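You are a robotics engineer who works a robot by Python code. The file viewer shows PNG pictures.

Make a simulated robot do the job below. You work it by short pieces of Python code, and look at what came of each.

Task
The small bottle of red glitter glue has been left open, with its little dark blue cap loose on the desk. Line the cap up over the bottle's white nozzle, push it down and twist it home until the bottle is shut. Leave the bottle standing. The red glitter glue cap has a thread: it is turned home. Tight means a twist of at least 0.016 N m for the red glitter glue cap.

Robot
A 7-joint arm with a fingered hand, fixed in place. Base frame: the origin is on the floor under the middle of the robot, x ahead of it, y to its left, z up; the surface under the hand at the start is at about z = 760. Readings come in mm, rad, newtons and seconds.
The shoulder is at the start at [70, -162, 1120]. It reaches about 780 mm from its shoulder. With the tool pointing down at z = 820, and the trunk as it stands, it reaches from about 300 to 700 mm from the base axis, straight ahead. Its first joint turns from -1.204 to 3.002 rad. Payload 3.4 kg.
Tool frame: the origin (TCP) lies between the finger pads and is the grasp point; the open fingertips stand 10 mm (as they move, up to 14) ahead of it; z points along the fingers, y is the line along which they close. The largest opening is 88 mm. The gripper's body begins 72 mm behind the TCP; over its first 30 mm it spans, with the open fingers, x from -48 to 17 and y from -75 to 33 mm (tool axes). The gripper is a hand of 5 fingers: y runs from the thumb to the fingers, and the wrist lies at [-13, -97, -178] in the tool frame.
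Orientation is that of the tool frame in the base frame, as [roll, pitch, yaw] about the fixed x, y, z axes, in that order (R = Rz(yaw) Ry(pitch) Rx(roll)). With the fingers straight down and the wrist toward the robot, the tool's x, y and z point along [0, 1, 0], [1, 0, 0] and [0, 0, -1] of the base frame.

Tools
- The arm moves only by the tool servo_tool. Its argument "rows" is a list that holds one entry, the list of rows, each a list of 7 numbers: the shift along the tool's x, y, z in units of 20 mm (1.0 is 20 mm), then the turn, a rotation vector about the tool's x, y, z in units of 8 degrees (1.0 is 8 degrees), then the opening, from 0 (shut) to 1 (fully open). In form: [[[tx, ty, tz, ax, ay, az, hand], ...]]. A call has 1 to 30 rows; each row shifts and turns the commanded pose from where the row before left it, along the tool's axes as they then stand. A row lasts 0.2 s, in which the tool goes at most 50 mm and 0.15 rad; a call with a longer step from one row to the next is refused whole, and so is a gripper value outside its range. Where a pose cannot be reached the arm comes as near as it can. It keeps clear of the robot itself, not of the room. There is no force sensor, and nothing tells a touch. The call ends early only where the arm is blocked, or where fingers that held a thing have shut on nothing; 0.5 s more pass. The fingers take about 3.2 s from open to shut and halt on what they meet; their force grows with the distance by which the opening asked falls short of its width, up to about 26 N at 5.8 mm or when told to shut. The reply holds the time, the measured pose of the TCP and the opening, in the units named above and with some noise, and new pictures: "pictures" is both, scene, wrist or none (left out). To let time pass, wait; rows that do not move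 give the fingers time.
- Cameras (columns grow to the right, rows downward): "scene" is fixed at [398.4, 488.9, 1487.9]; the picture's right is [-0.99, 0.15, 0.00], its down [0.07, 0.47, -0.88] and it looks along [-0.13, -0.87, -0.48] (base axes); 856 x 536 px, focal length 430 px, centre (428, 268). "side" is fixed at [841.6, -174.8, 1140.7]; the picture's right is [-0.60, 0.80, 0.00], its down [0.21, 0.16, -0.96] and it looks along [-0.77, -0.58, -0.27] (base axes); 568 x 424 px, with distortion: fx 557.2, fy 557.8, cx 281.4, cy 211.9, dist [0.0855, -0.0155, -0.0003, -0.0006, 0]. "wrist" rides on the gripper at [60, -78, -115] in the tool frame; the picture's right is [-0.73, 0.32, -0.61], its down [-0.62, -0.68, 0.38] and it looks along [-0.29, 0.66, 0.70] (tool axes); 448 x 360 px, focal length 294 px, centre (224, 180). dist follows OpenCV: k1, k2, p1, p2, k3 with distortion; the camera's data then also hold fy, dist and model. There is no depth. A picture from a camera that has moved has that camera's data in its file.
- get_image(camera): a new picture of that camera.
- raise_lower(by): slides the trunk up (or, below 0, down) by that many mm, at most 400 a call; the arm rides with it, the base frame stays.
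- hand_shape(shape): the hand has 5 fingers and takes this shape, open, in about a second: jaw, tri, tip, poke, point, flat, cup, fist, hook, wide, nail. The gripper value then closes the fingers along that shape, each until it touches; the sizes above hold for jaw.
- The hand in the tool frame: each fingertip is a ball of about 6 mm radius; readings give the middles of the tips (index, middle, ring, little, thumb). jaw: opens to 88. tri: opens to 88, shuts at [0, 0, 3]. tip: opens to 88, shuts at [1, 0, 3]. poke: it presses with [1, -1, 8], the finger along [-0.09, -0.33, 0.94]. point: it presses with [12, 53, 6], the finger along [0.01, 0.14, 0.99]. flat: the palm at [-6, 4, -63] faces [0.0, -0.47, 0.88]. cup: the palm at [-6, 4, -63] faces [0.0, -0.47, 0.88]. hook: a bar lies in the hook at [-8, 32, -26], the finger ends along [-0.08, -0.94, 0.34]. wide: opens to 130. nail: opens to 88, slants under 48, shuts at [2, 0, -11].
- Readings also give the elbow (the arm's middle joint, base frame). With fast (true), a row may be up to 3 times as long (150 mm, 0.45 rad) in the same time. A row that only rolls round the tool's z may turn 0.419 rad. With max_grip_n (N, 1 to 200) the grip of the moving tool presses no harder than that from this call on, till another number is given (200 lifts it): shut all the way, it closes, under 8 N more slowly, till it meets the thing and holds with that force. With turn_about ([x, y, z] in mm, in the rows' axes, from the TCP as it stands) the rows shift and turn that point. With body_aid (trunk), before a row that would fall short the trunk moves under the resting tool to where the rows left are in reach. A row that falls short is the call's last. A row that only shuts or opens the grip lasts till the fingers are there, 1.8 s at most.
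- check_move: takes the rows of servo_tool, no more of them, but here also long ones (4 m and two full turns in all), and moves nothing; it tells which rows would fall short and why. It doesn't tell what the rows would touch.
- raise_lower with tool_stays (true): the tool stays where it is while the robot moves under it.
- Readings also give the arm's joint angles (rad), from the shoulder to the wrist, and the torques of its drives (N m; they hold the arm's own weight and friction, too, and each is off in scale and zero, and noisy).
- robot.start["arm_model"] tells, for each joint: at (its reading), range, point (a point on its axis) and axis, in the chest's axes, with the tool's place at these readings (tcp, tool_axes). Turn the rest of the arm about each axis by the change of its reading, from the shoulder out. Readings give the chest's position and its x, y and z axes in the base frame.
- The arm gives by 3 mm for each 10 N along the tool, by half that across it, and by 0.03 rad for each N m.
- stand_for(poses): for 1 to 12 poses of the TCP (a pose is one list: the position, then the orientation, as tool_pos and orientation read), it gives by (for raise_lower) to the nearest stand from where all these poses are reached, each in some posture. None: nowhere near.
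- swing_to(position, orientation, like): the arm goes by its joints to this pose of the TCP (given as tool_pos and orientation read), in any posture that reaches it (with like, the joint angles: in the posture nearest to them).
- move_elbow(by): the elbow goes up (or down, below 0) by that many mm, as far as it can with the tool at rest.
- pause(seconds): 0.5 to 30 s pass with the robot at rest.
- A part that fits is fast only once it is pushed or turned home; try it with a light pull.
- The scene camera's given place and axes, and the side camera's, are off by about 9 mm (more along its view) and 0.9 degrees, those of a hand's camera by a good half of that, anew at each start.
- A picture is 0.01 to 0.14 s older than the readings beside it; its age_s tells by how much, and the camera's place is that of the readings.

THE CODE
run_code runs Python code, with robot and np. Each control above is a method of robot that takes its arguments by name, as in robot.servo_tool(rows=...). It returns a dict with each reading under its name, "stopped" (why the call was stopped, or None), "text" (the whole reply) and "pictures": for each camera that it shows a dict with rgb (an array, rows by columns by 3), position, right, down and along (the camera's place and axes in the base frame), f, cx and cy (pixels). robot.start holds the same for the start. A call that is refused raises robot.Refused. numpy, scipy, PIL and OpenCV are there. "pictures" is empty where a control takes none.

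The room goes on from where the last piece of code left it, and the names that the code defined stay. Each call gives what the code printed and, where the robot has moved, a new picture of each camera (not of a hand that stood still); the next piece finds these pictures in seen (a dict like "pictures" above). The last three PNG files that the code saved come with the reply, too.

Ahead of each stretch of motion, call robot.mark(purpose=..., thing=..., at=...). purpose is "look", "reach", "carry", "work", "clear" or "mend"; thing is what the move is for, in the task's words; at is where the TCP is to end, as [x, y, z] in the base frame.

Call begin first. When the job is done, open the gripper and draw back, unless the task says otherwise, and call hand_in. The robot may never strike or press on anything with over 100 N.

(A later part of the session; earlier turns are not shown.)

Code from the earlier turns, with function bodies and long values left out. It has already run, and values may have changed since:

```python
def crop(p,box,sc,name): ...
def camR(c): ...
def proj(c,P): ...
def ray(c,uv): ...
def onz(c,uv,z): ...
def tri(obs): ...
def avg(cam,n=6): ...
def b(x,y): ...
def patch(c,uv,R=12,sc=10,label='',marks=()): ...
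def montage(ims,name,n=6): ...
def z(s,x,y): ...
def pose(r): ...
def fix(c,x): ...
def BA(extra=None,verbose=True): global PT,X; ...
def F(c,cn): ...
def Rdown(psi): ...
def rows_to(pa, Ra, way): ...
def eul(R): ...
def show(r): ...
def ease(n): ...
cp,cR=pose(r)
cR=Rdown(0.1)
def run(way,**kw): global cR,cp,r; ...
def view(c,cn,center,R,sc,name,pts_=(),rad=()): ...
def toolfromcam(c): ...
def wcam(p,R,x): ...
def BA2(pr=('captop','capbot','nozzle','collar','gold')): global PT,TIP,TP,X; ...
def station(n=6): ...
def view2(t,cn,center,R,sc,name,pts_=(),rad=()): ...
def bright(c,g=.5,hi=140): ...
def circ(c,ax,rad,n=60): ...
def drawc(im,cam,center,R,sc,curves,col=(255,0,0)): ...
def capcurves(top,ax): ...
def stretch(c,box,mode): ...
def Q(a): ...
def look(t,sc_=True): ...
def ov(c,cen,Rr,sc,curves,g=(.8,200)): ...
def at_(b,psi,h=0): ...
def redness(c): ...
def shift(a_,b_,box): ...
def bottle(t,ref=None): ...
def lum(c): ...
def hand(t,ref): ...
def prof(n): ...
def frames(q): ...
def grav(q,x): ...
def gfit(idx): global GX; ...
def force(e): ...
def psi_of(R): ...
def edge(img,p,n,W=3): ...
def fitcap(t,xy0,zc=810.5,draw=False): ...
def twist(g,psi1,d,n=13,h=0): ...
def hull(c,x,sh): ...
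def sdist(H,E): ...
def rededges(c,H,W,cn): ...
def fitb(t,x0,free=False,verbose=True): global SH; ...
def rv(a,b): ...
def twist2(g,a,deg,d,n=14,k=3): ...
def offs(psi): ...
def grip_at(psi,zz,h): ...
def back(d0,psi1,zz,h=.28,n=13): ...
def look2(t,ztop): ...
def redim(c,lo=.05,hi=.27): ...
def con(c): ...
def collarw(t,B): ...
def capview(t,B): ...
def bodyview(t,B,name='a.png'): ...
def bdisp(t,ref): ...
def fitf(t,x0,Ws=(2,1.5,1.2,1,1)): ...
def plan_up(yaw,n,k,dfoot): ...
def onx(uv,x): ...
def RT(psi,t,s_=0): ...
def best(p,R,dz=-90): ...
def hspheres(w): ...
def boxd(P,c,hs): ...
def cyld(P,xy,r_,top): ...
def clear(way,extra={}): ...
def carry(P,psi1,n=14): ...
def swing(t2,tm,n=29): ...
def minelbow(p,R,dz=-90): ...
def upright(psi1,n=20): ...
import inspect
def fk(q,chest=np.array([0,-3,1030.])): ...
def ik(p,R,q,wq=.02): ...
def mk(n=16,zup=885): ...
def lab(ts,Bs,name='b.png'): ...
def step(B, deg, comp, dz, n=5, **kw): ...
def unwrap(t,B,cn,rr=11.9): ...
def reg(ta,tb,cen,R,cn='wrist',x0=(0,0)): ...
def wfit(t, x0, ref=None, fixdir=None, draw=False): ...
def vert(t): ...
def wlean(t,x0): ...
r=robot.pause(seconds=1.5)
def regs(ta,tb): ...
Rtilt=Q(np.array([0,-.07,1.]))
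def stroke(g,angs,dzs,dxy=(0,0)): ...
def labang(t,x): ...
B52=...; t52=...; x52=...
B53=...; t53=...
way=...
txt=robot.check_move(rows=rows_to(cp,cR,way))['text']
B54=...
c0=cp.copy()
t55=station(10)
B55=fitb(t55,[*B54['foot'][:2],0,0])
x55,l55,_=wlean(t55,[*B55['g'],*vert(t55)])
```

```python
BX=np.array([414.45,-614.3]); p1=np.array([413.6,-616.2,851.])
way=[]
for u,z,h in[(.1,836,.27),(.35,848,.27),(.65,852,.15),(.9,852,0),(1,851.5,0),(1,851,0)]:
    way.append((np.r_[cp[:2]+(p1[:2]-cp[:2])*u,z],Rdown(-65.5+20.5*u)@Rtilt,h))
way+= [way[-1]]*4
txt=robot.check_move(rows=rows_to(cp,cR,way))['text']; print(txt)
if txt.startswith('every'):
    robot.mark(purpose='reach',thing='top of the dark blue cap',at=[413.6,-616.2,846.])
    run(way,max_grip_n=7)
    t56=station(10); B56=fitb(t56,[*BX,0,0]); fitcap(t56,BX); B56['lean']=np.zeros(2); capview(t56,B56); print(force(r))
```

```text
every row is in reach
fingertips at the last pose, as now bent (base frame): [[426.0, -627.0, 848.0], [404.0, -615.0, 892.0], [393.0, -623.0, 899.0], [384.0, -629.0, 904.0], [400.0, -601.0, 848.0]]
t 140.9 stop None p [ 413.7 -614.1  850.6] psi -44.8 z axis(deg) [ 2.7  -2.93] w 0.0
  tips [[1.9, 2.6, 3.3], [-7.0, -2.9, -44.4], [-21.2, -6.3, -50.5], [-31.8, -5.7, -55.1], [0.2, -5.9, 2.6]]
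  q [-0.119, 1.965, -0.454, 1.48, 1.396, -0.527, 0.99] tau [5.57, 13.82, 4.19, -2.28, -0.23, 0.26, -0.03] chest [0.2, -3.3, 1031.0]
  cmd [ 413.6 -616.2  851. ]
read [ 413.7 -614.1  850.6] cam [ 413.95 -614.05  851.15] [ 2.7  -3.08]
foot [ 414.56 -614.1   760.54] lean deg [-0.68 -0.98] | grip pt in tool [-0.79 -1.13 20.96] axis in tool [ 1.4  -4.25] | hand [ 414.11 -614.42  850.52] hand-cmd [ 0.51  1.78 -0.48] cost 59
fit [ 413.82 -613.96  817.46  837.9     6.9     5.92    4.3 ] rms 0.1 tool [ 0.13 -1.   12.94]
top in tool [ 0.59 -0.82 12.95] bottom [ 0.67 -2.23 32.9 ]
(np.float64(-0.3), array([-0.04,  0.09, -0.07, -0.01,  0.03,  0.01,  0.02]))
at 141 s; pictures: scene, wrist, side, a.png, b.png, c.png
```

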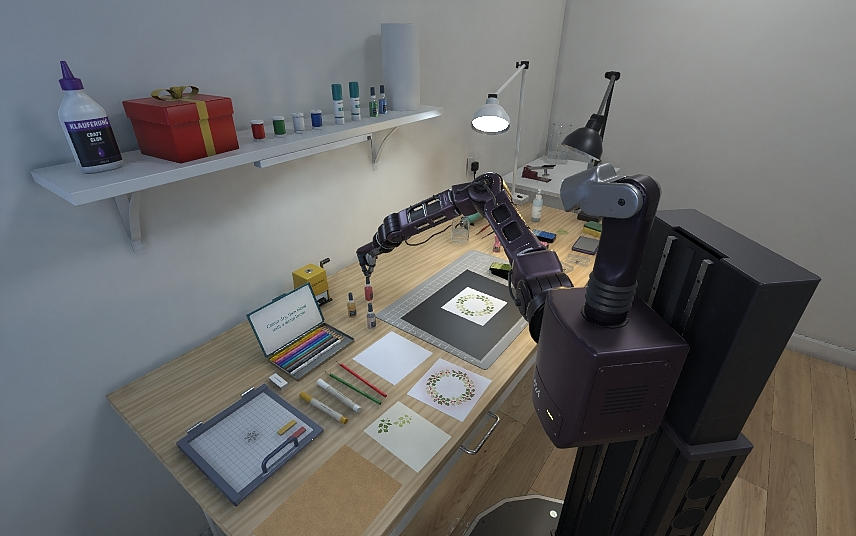

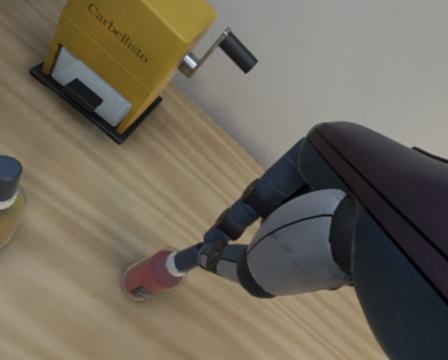

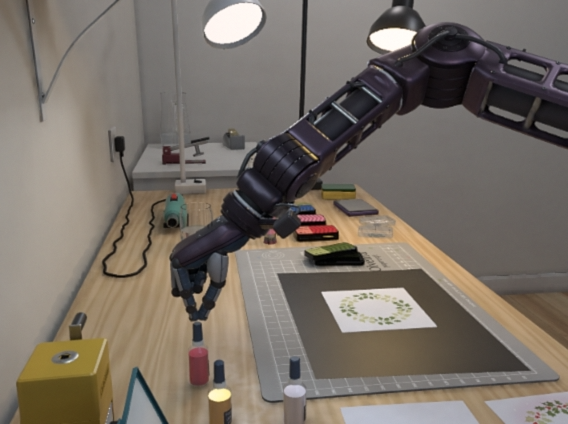

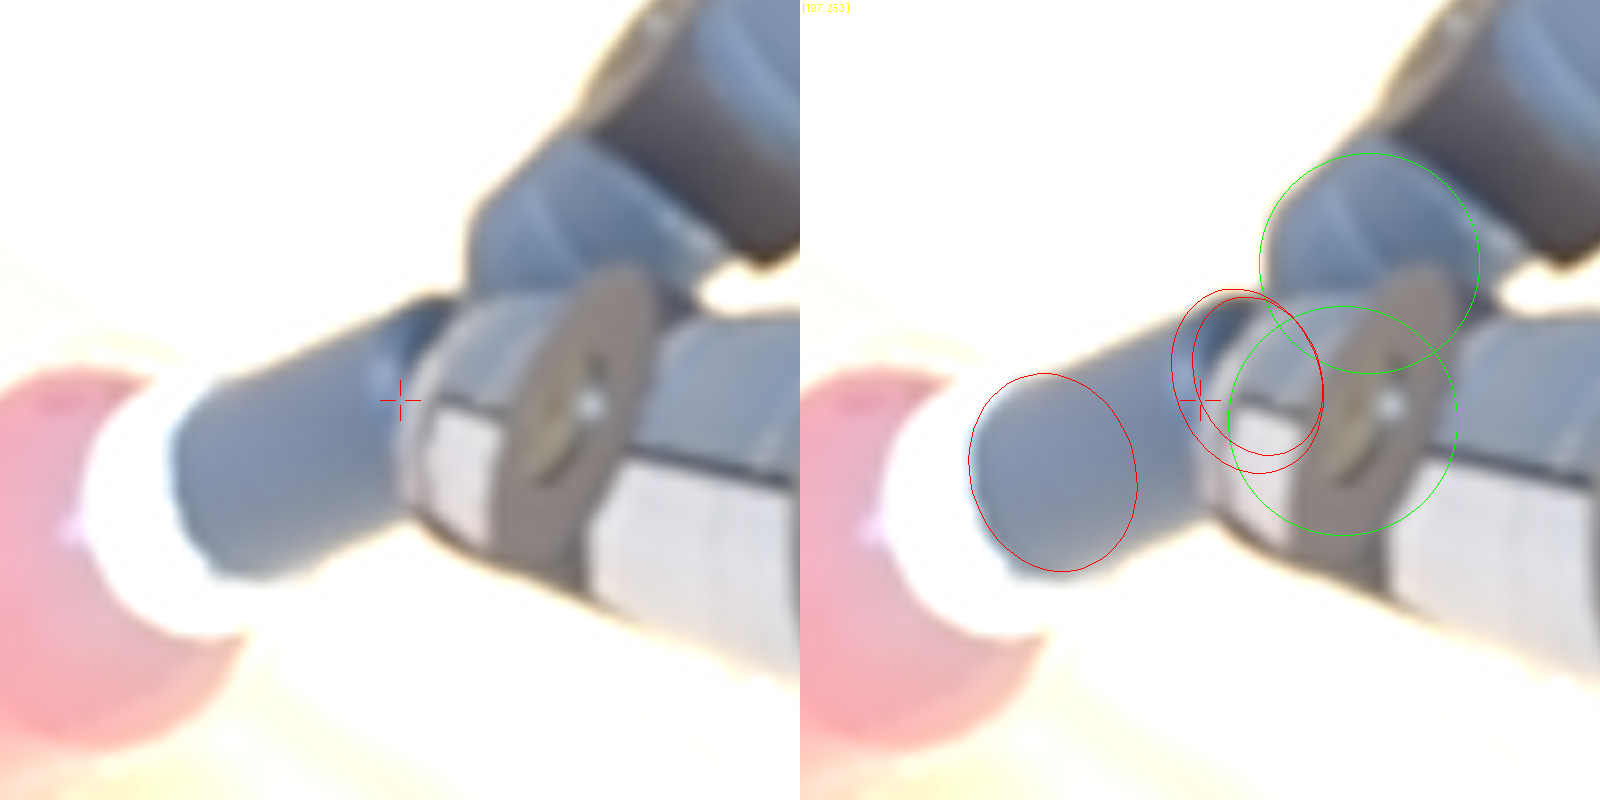

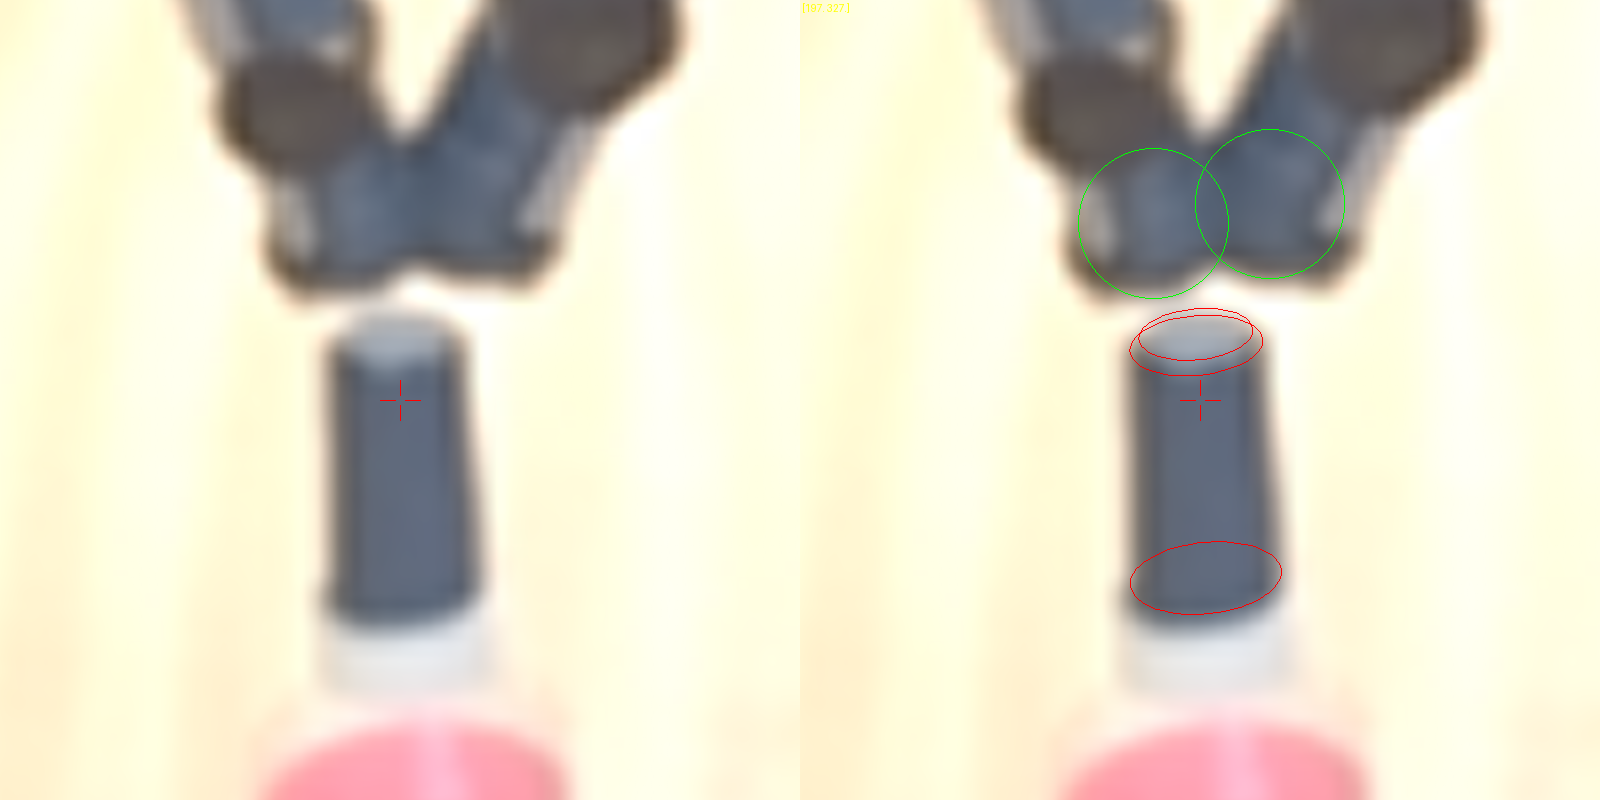

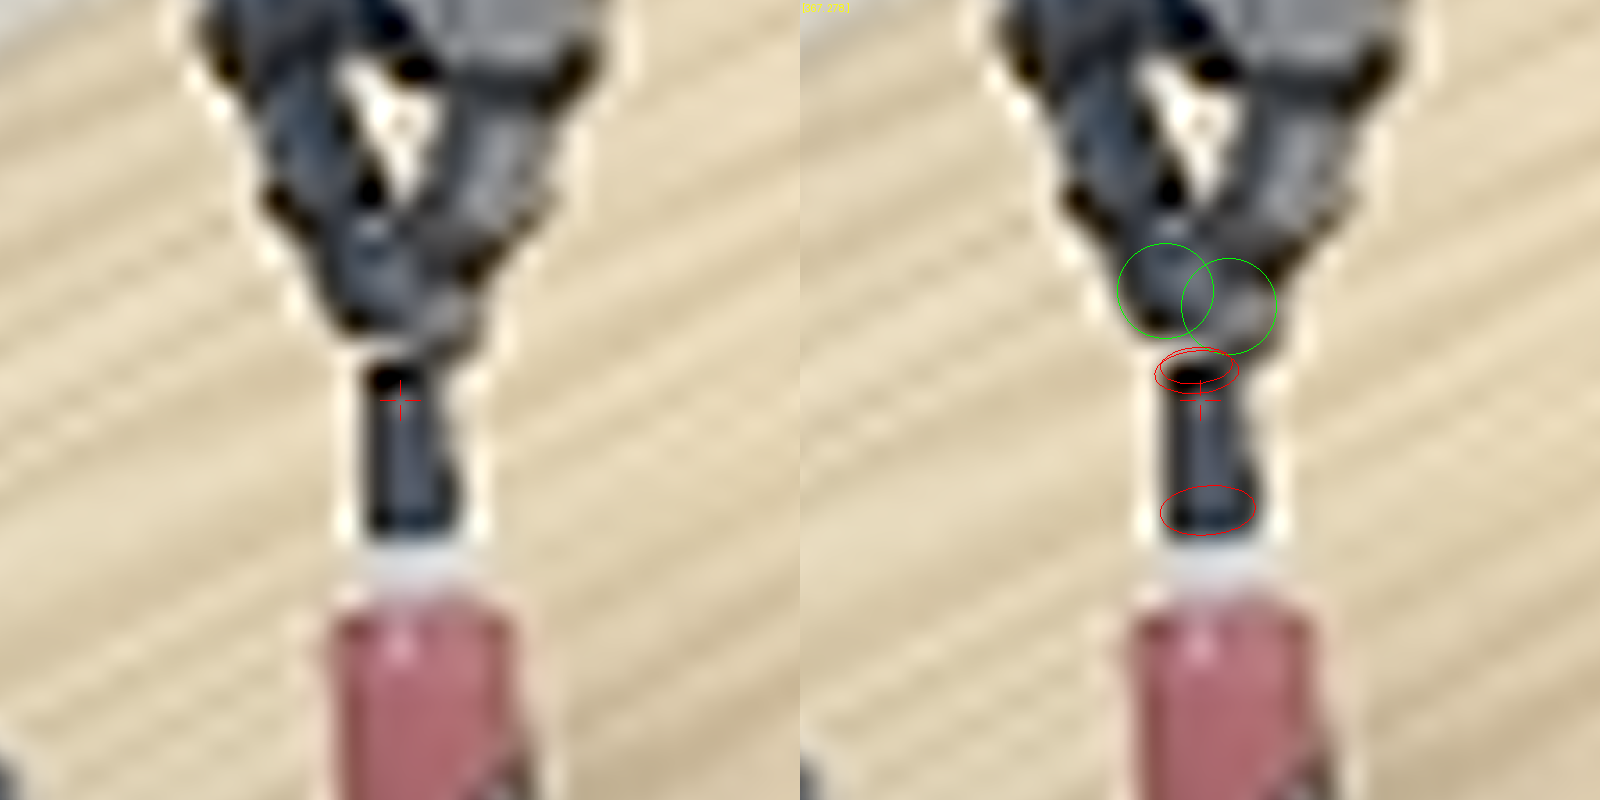

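```python
pc=cp+cR@np.array([-.45,1.35,0])
robot.mark(purpose='work',thing='dark blue cap: push it down and twist it tight',at=[float(pc[0]),float(pc[1]),836.])
run([(np.r_[pc[:2],z],cR,0) for z in(848.5,846,843.5,841,840)])
t57=station(10); B57=fitb(t57,[*BX,0,0]); capview(t57,B57); print(force(r))
def sregs(ta,tb): print('side foot',reg(ta,tb,(198,376),12,'side'),'fluid',reg(ta,tb,(198,353),8,'side'),'cap',reg(ta,tb,(198,337),7,'side'),'| thumb',reg(ta,tb,(212,256),9),'index',reg(ta,tb,(226,222),12))
sregs(t56,t57)
```

```text
t 142.4 stop None p [ 413.9 -615.9  846.2] psi -44.8 z axis(deg) [ 2.99 -3.21] w 0.0
  tips [[0.6, 3.0, 3.3], [-7.2, -2.5, -48.4], [-21.3, -4.3, -54.4], [-31.2, -5.2, -58.4], [-1.7, -3.8, 2.1]]
  q [-0.136, 1.948, -0.44, 1.47, 1.374, -0.522, 1.002] tau [2.48, 9.46, 1.6, -1.05, 0.0, -0.33, -0.15] chest [0.1, 0.1, 1030.3]
  cmd [ 414.23 -617.47  840.  ]
read [ 413.9 -615.9  846.2] cam [ 413.83 -614.48  845.96] [ 2.99 -3.2 ]
foot [ 414.72 -614.06  760.6 ] lean deg [-0.7  -1.38] | grip pt in tool [-1.38 -0.98 15.68] axis in tool [ 1.64 -4.86] | hand [ 414.73 -614.56  845.3 ] hand-cmd [0.5  2.91 5.3 ] cost 57
top in tool [-1.61 -0.31  7.74] bottom [-1.03 -2.   27.66]
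(np.float64(8.7), array([-0.1 , -0.3 , -0.02, -0.51, -0.07,  0.01, -0.03]))
side foot [-0.1   0.06] fluid [-0.2  0.1] cap [-0.39 -0.17] | thumb [ 3.   -0.81] index [0.07 2.59]
at 142 s; pictures: scene, wrist, side, a.png, b.png, c.png
```

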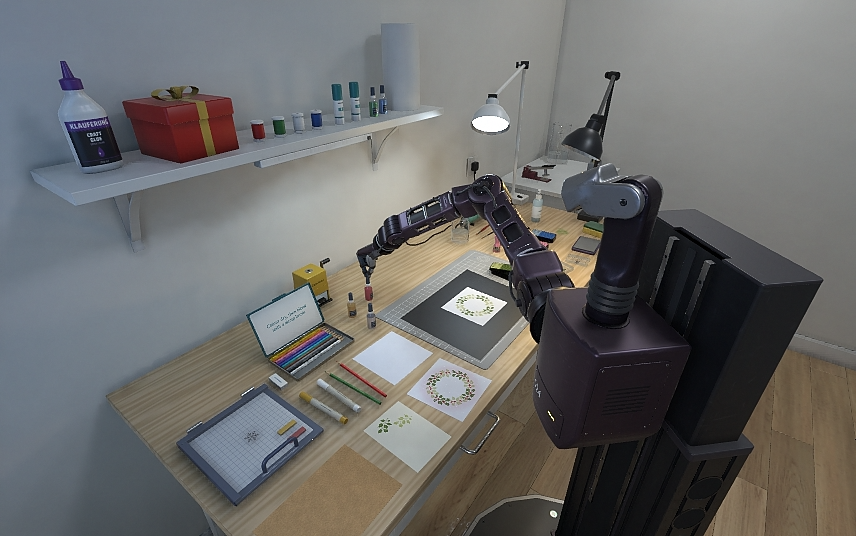

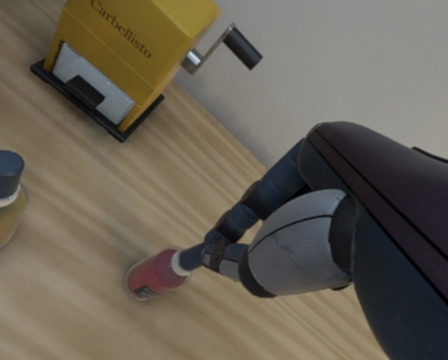

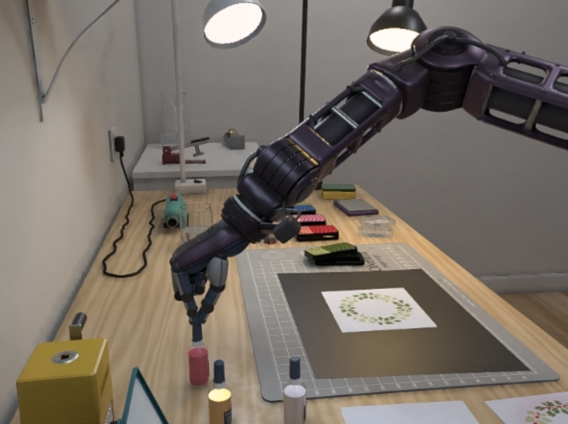

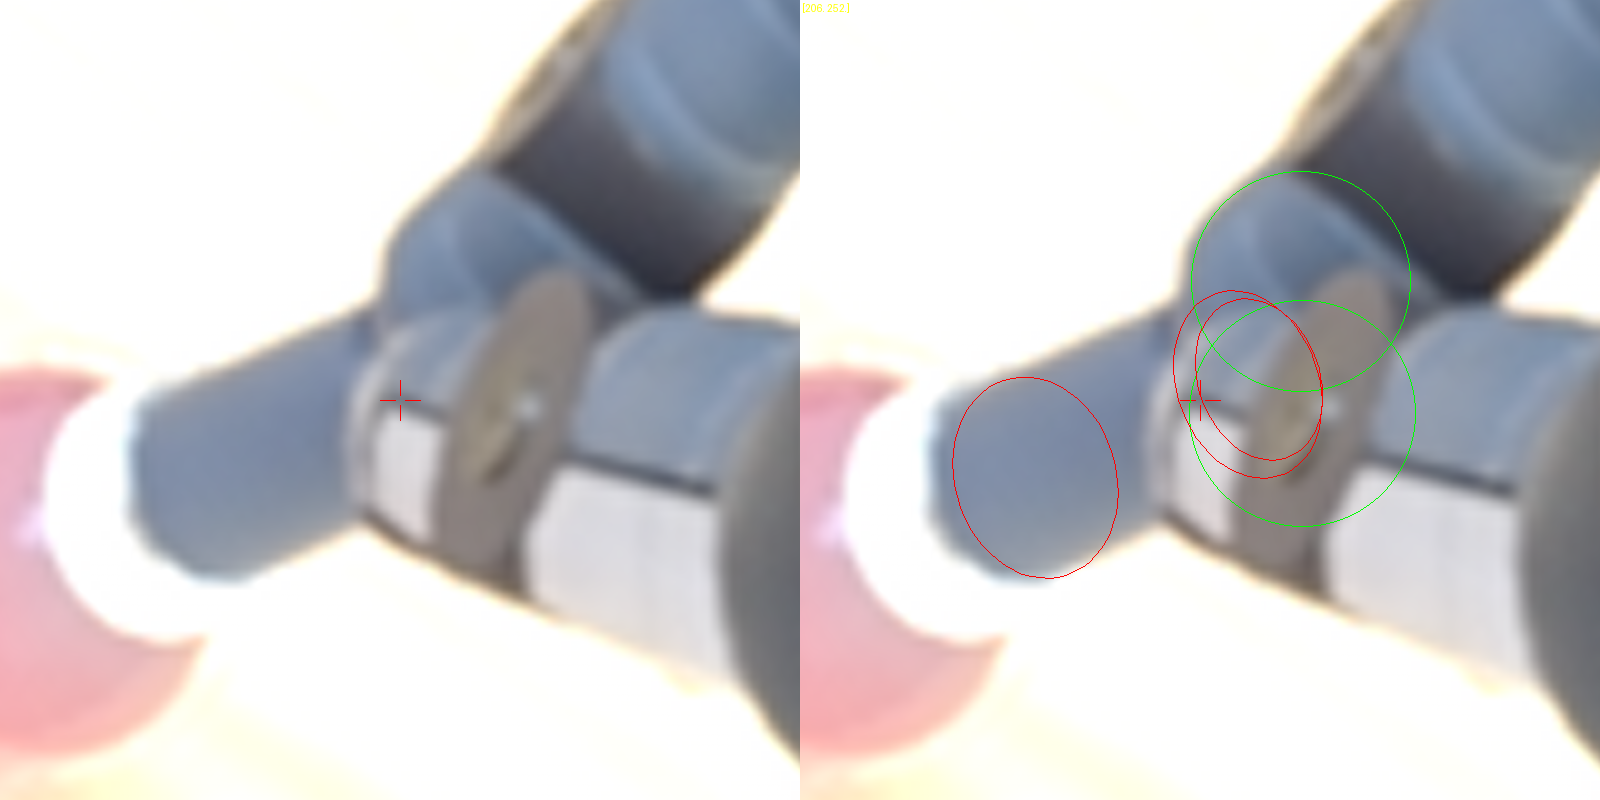

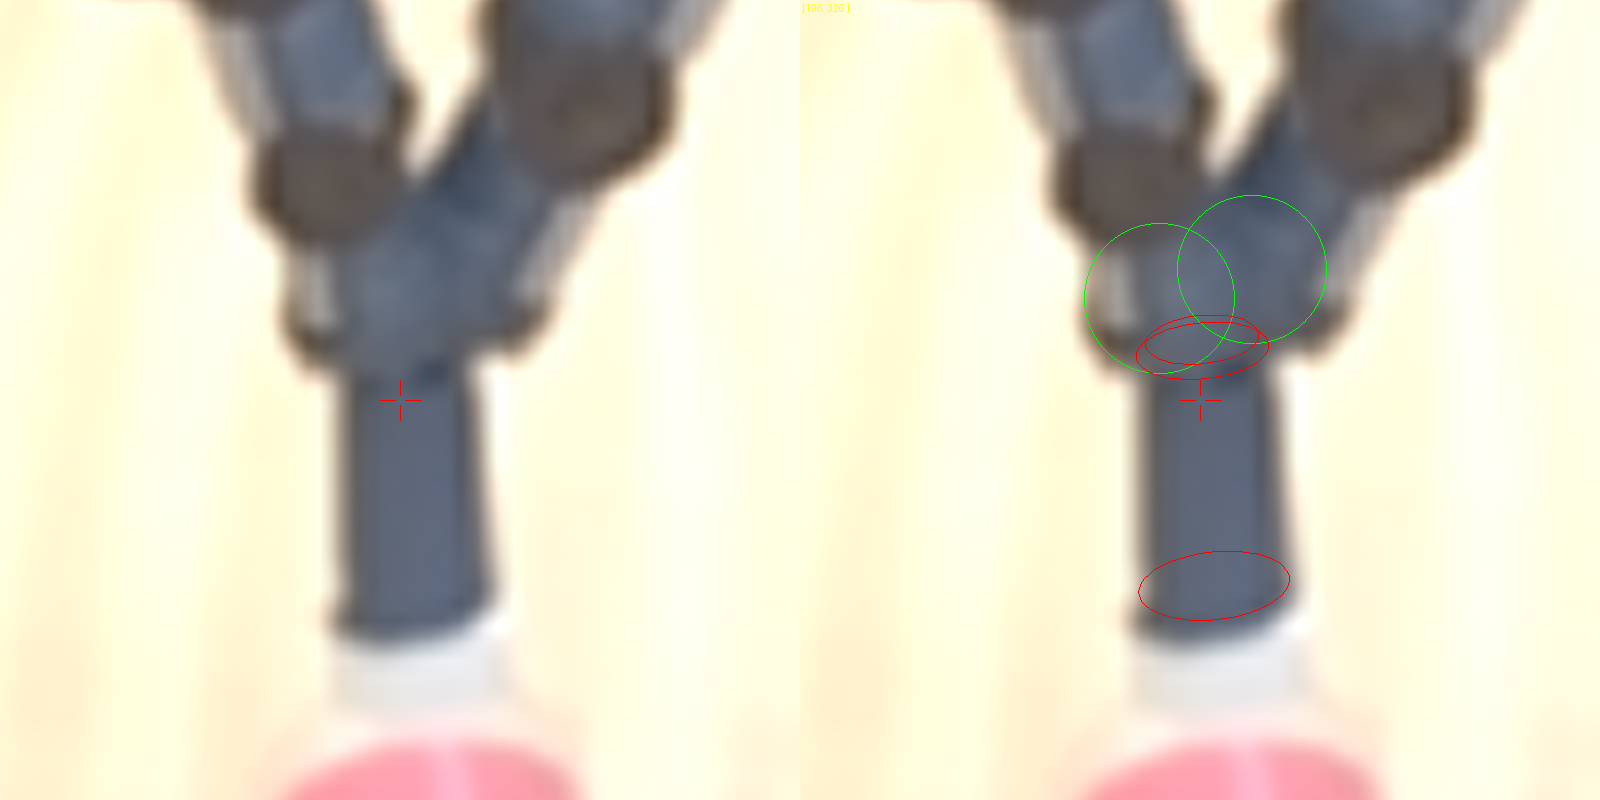

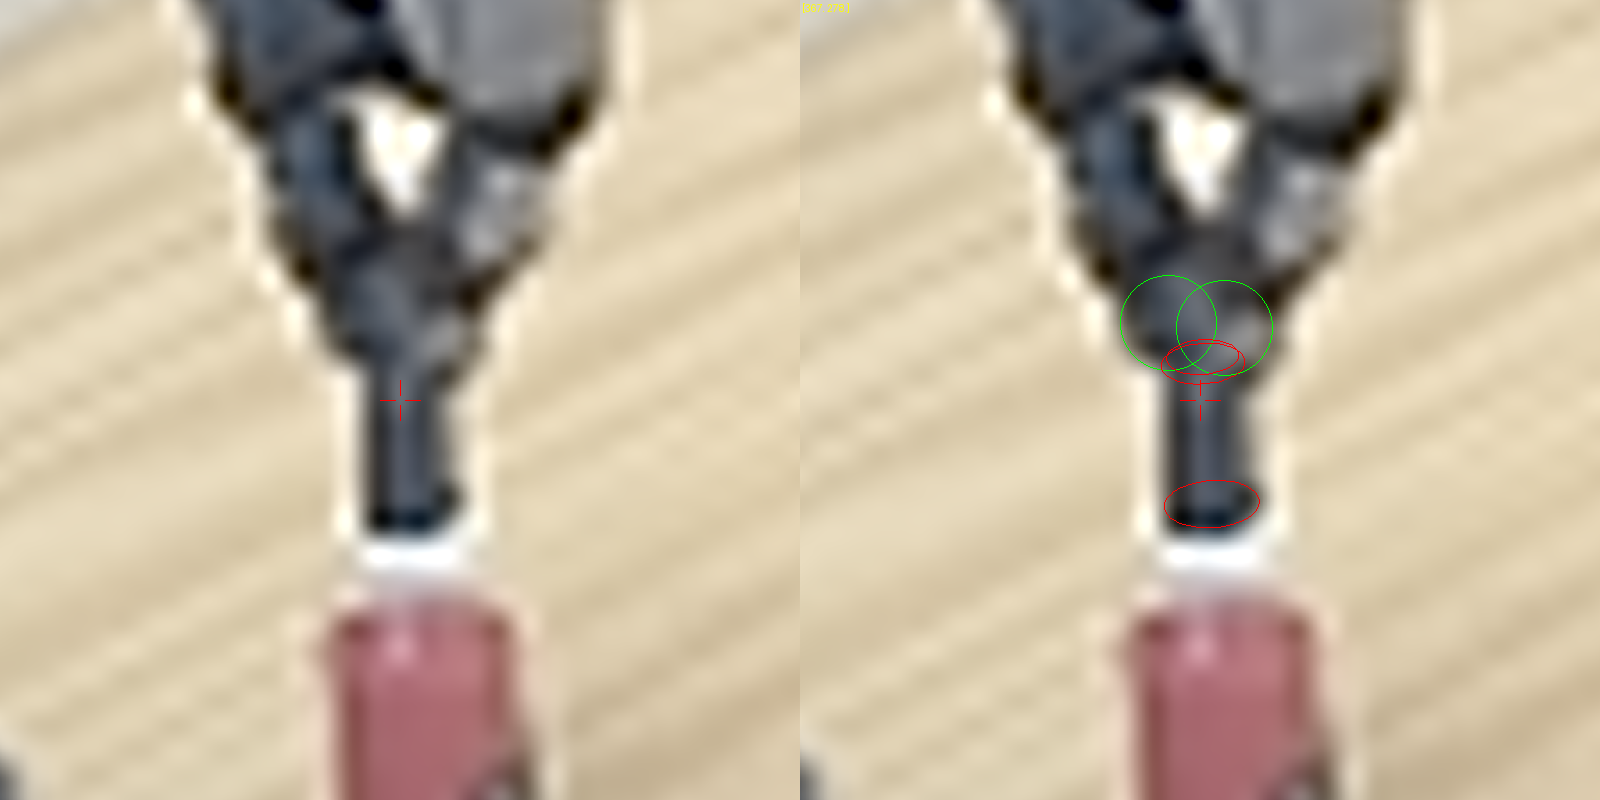

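```python
src=inspect.getsource(wfit).replace('def wfit(','def wfit2(').replace('(77.6,4.3,np.linspace(125,225,15))','(56.8,5.9,np.linspace(-75,75,15))').replace('(50.2,6.9,np.linspace(-75,25,15))','(50.2,6.9,np.linspace(-75,75,19))').replace('np.linspace(-65,65,21)','np.linspace(-70,35,21)')
exec(src)
x56,REF2,sd,im=wfit2(t56,[.3,-1.5,21,*vert(t56)],fixdir=vert(t56)); print(x56)
def wlean2(t,x0):
    x,_,sd,im=wfit2(t,x0,ref=REF2); up=-t['T'][1]@np.r_[x[3:5],1]; l=up[:2]/up[2]
    print('g',x[:3],'top',x[:3]-8.3*np.r_[x[3:5],1],'lean tool deg',np.degrees(vert(t)-x[3:5]),'+-',np.degrees(sd[3:]),'world',np.degrees(l)); return x,l,im
exec(inspect.getsource(labang).replace('np.arange(40,125,.25)','np.arange(20,125,.25)'))
x57,l57,_=wlean2(t57,[0,-1,16,*vert(t57)]); print(labang(t56,x56),labang(t57,x57))
c0=cp.copy(); dxy=cR[:2,:2]@np.array([0,-.9])
run([(c0+np.r_[dxy*u,-6*u],cR,0) for u in(.3,.7,1)])
t58=station(10); x58,l58,im=wlean2(t58,x57); print(force(r),labang(t58,x58)); sregs(t56,t58); look2(t58,0)
```

```text
[ 0.79 -2.24 19.72  0.   -0.07]
g [-0.47 -1.38 16.48] top [-0.57 -0.7   8.18] lean tool deg [-0.5   0.32] +- [0.09 0.09] world [-0.13 -0.58]
65.25 65.75
t 143.3 stop None p [ 412.7 -615.1  844.1] psi -44.8 z axis(deg) [ 3.31 -3.29] w 0.0
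  tips [[2.3, 2.9, 2.7], [-7.2, -2.5, -48.4], [-21.1, -3.2, -55.3], [-31.1, -4.8, -59.2], [-1.7, -3.8, 2.1]]
  q [-0.134, 1.943, -0.442, 1.47, 1.356, -0.517, 1.014] tau [-1.3, 4.66, -1.16, 0.94, 0.28, -0.94, -0.15] chest [-1.9, -0.7, 1030.8]
  cmd [ 413.6  -616.84  834.  ]
read [ 412.7 -615.1  844.1] cam [ 414.83 -612.31  844.53] [ 3.34 -3.49]
g [-0.37 -1.19 16.18] top [-0.47 -0.48  7.88] lean tool deg [-0.65  0.16] +- [0.07 0.07] world [-0.34 -0.57]
(np.float64(18.8), array([-0.36, -0.56,  0.26, -0.44, -0.18,  0.07,  0.05])) 65.75
side foot [-0.16  0.07] fluid [-0.17  0.1 ] cap [-0.25 -0.2 ] | thumb [ 3.18 -1.39] index [-0.36  2.42]
at 143 s; pictures: scene, wrist, side, a.png, b.png
```

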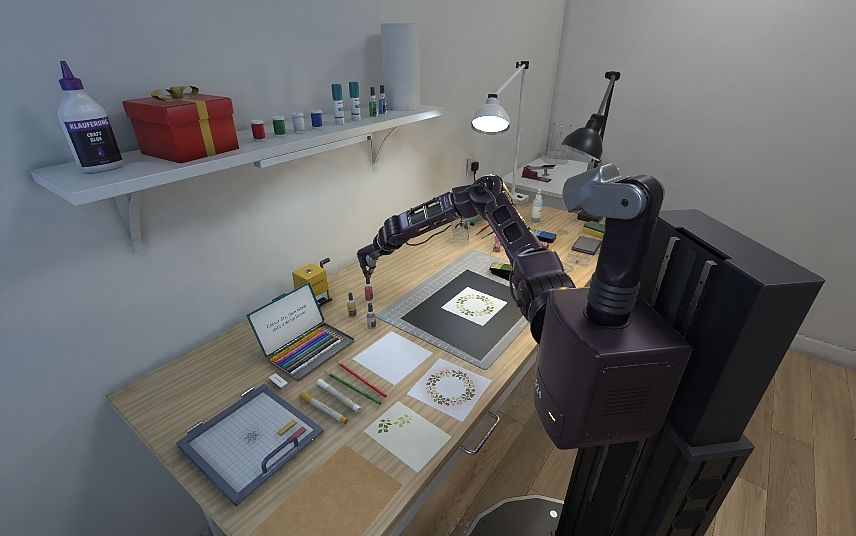

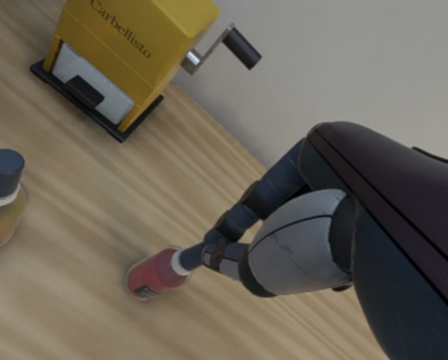

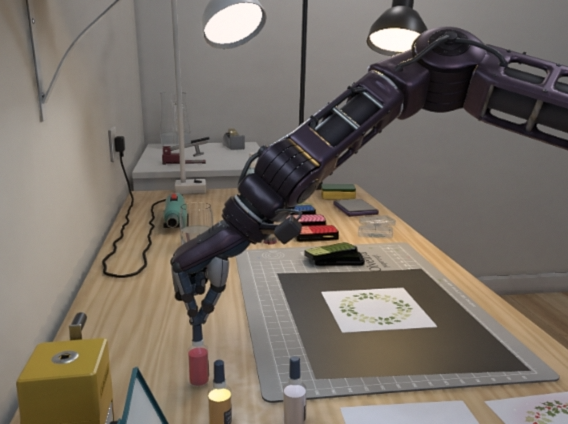

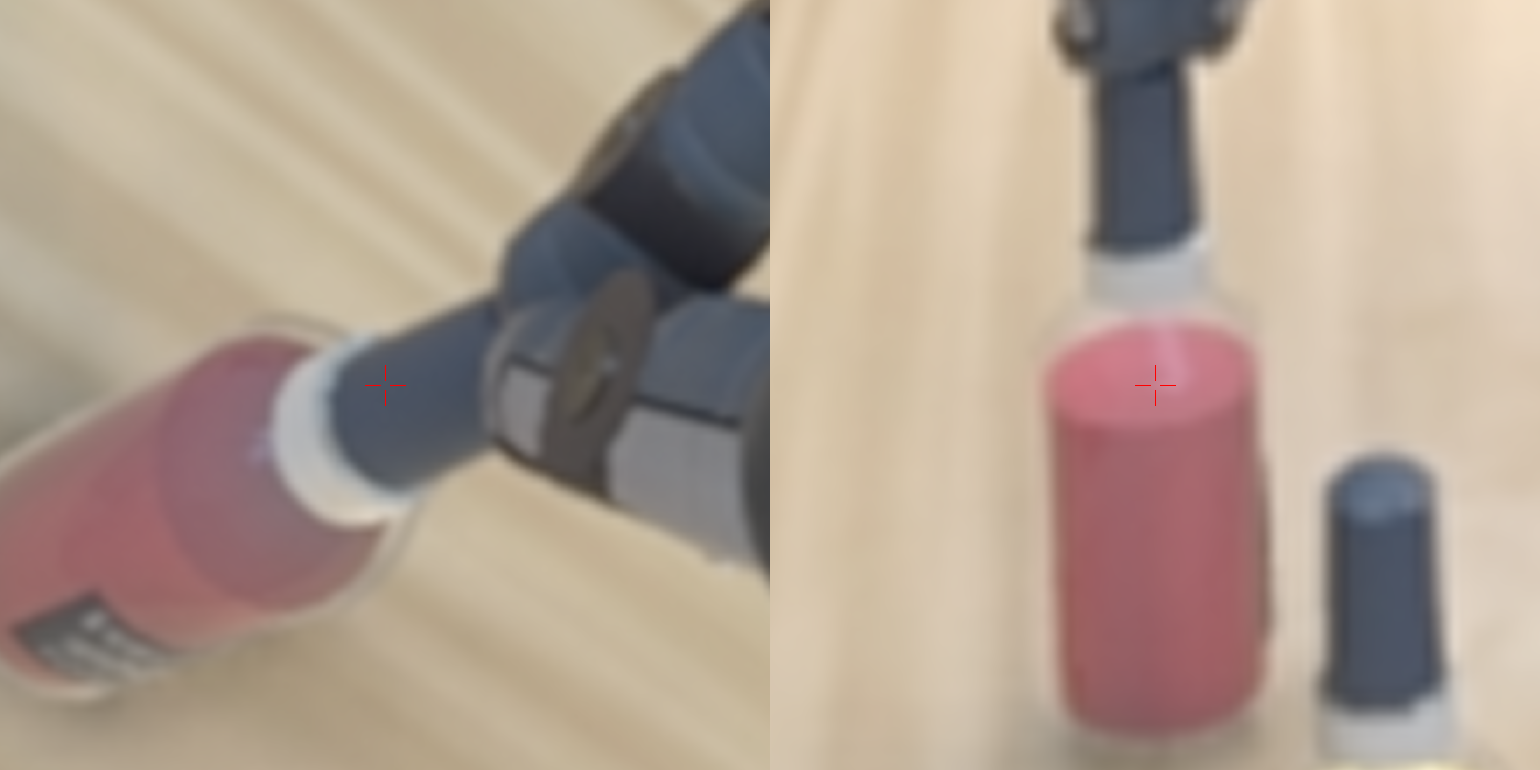

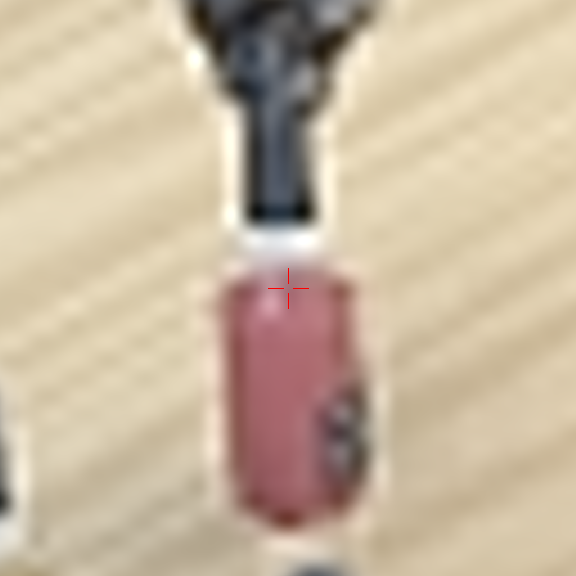

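```python
way=stroke(np.array([-.5,-.45,7.9]),[1,5,11,17,22,24],[0]*6,cR[:2,:2]@np.array([.55,-.1]))
txt=robot.check_move(rows=rows_to(cp,cR,way))['text']; print(txt)
if txt.startswith('every'):
    run(way)
    t59=station(10); B59=fitb(t59,[*BX,0,0]); x59,l59,im=wlean2(t59,[*x58[:3],*x58[3:]]); print(force(r),labang(t59,x59)); sregs(t58,t59); look2(t59,0); im.save('c.png')
```

```text
every row is in reach
fingertips at the last pose, as now bent (base frame): [[417.0, -617.0, 831.0], [406.0, -612.0, 883.0], [392.0, -616.0, 889.0], [382.0, -617.0, 893.0], [411.0, -612.0, 832.0]]
t 144.9 stop None p [ 414.7 -614.8  845.4] psi -69.2 z axis(deg) [ 1.98 -4.24] w 0.0
  tips [[3.1, 2.4, 2.7], [-7.2, -2.5, -48.4], [-21.1, -3.2, -55.3], [-31.1, -4.8, -59.2], [-2.8, -2.6, 1.8]]
  q [-0.365, 1.97, -0.195, 1.48, 1.199, -0.841, 1.546] tau [0.06, 5.09, -0.57, 1.19, 0.86, -0.26, -0.14] chest [-1.8, -0.4, 1029.6]
  cmd [ 414.07 -616.53  834.  ]
read [ 414.7 -614.8  845.4] cam [ 415.55 -614.71  844.71] [ 2.  -4.2]
foot [ 415.42 -613.82  760.73] lean deg [-1.58 -1.72] | grip pt in tool [-2.12  0.1  14.99] axis in tool [ 1.74 -5.69] | hand [ 414.94 -613.94  844.67] hand-cmd [ 0.87  2.59 10.67] cost 95
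g [ 0.06 -1.66 14.84] top [ 0.11 -0.99  6.54] lean tool deg [-0.02 -0.08] +- [0.1  0.11] world [-0.04  0.07]
(np.float64(17.7), array([-0.41,  0.14, -0.03, -0.05, -0.08, -0.  ,  0.06])) 91.75
side foot [-0.12  0.06] fluid [-0.15  0.17] cap [-0.13  0.68] | thumb [ 2.39 -0.38] index [-1.41 -3.77]
at 145 s; pictures: scene, wrist, side, a.png, b.png, c.png
```

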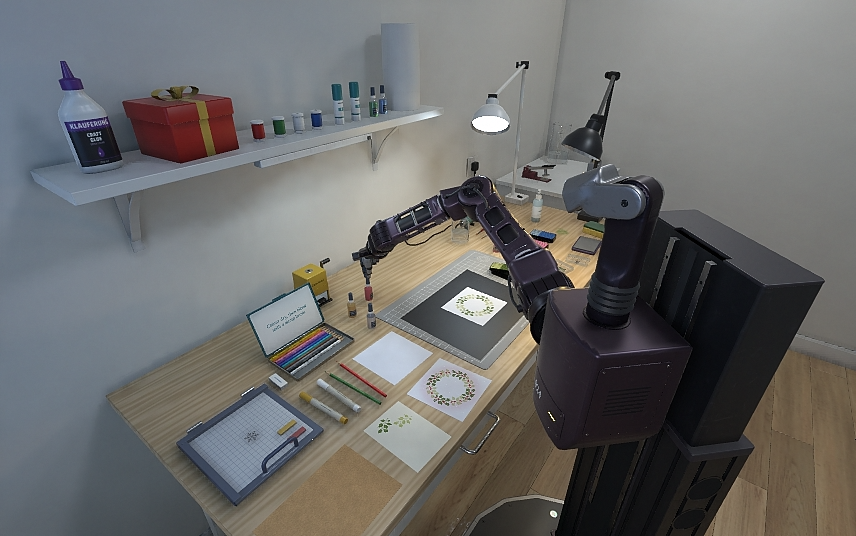

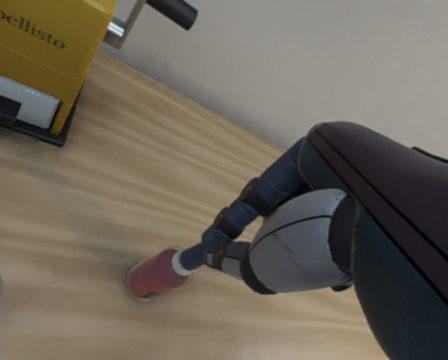

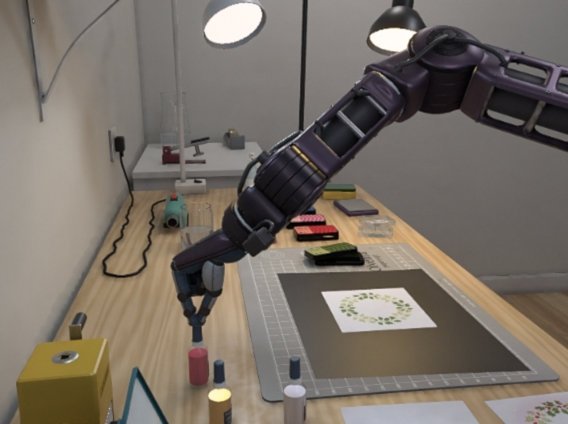

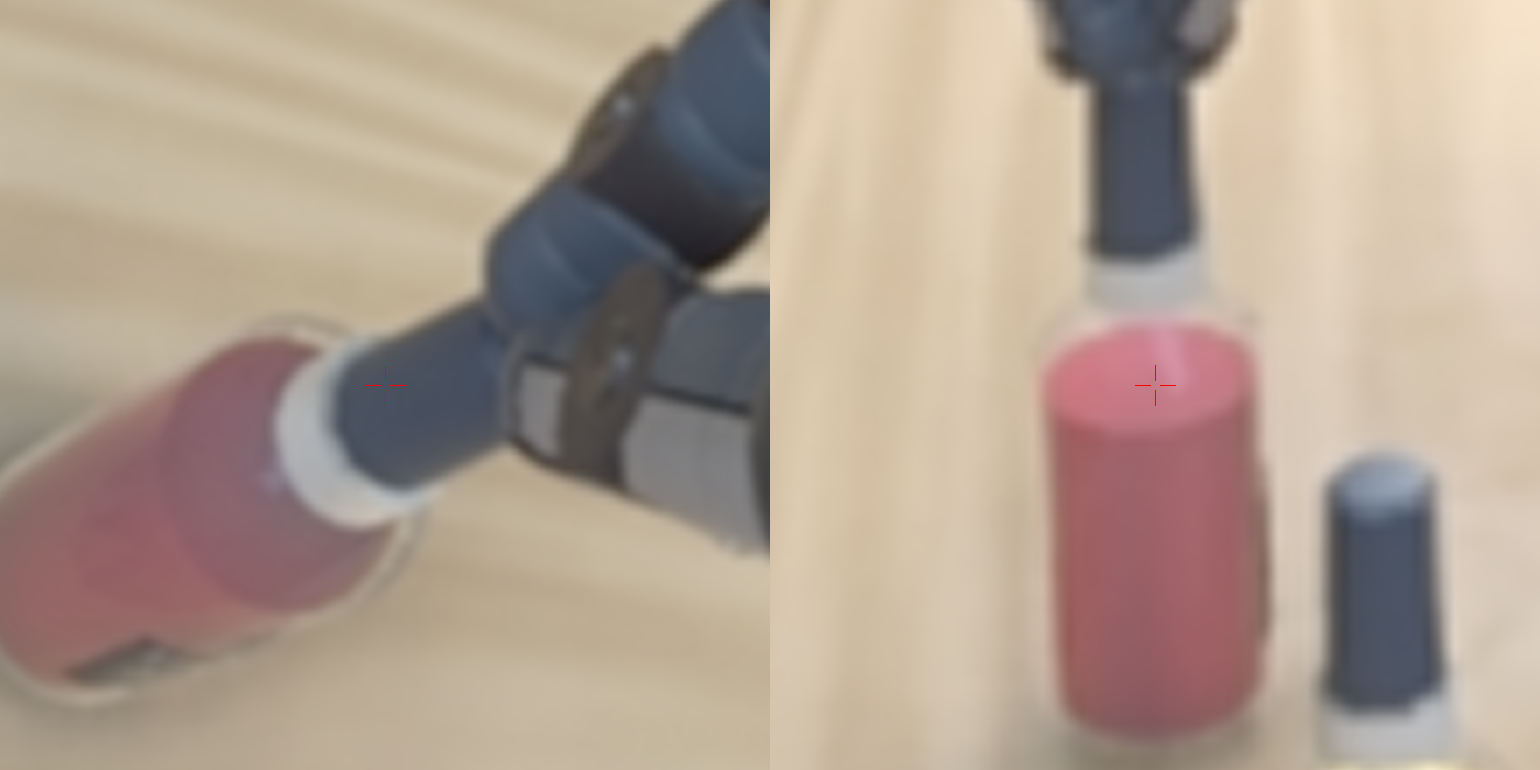

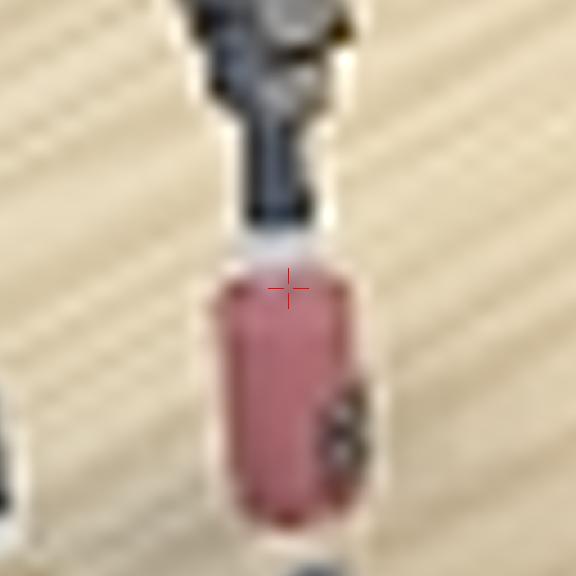

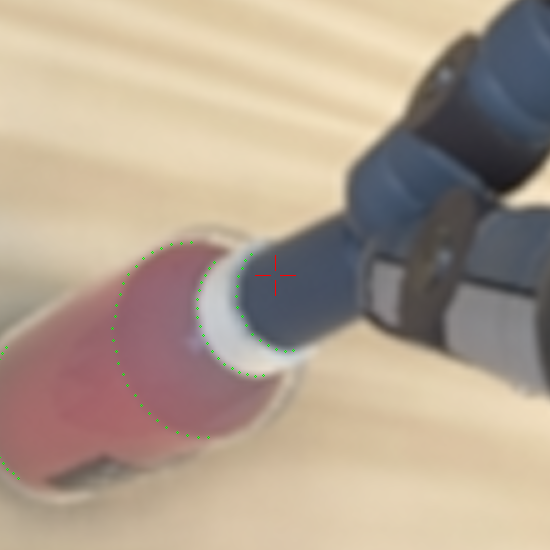

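```python
way=stroke(np.array([.1,-.7,7.]),[2,6,11,15,17],[0]*5)
txt=robot.check_move(rows=rows_to(cp,cR,way))['text']; print(txt)
if txt.startswith('every'):
    run(way,max_grip_n=2)
    t60=station(10); x60,l60,im=wlean2(t60,x59); print(force(r),labang(t60,x60)); sregs(t59,t60); sregs(t56,t60); look2(t60,0)
```

```text
every row is in reach
fingertips at the last pose, as now bent (base frame): [[417.0, -617.0, 831.0], [407.0, -610.0, 883.0], [393.0, -609.0, 889.0], [382.0, -608.0, 893.0], [411.0, -612.0, 832.0]]
t 146.3 stop None p [ 415.1 -614.7  845. ] psi -85.8 z axis(deg) [ 0.56 -4.53] w 0.0
  tips [[2.5, 2.0, 2.8], [-6.8, -3.3, -43.9], [-21.5, -4.8, -51.5], [-31.3, -6.2, -56.3], [-5.3, -3.9, 2.0]]
  q [-0.581, 2.037, -0.028, 1.403, 1.286, -1.019, 1.768] tau [0.94, 3.73, -0.02, 1.25, 1.31, 0.03, -0.11] chest [-1.6, -0.1, 1029.6]
  cmd [ 414.   -616.51  834.  ]
read [ 415.1 -614.7  845. ] cam [ 414.52 -614.42  843.93] [ 0.48 -4.73]
g [-0.2  -2.64 12.74] top [-0.21 -2.06  4.44] lean tool deg [-0.25 -0.68] +- [0.09 0.1 ] world [-0.29  0.66]
(np.float64(18.8), array([-0.28,  0.03,  0.15, -0.21,  0.08, -0.05,  0.1 ])) 105.75
side foot [ 0.21 -0.08] fluid [ 0.37 -0.11] cap [0.75 0.05] | thumb [2.41 3.05] index [0.54 3.26]
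side foot [-0.06  0.18] fluid [0.07 0.12] cap [0.37 0.5 ] | thumb [ 0.55 -3.85] index [-1.11  1.56]
at 146 s; pictures: scene, wrist, side, a.png, b.png
```

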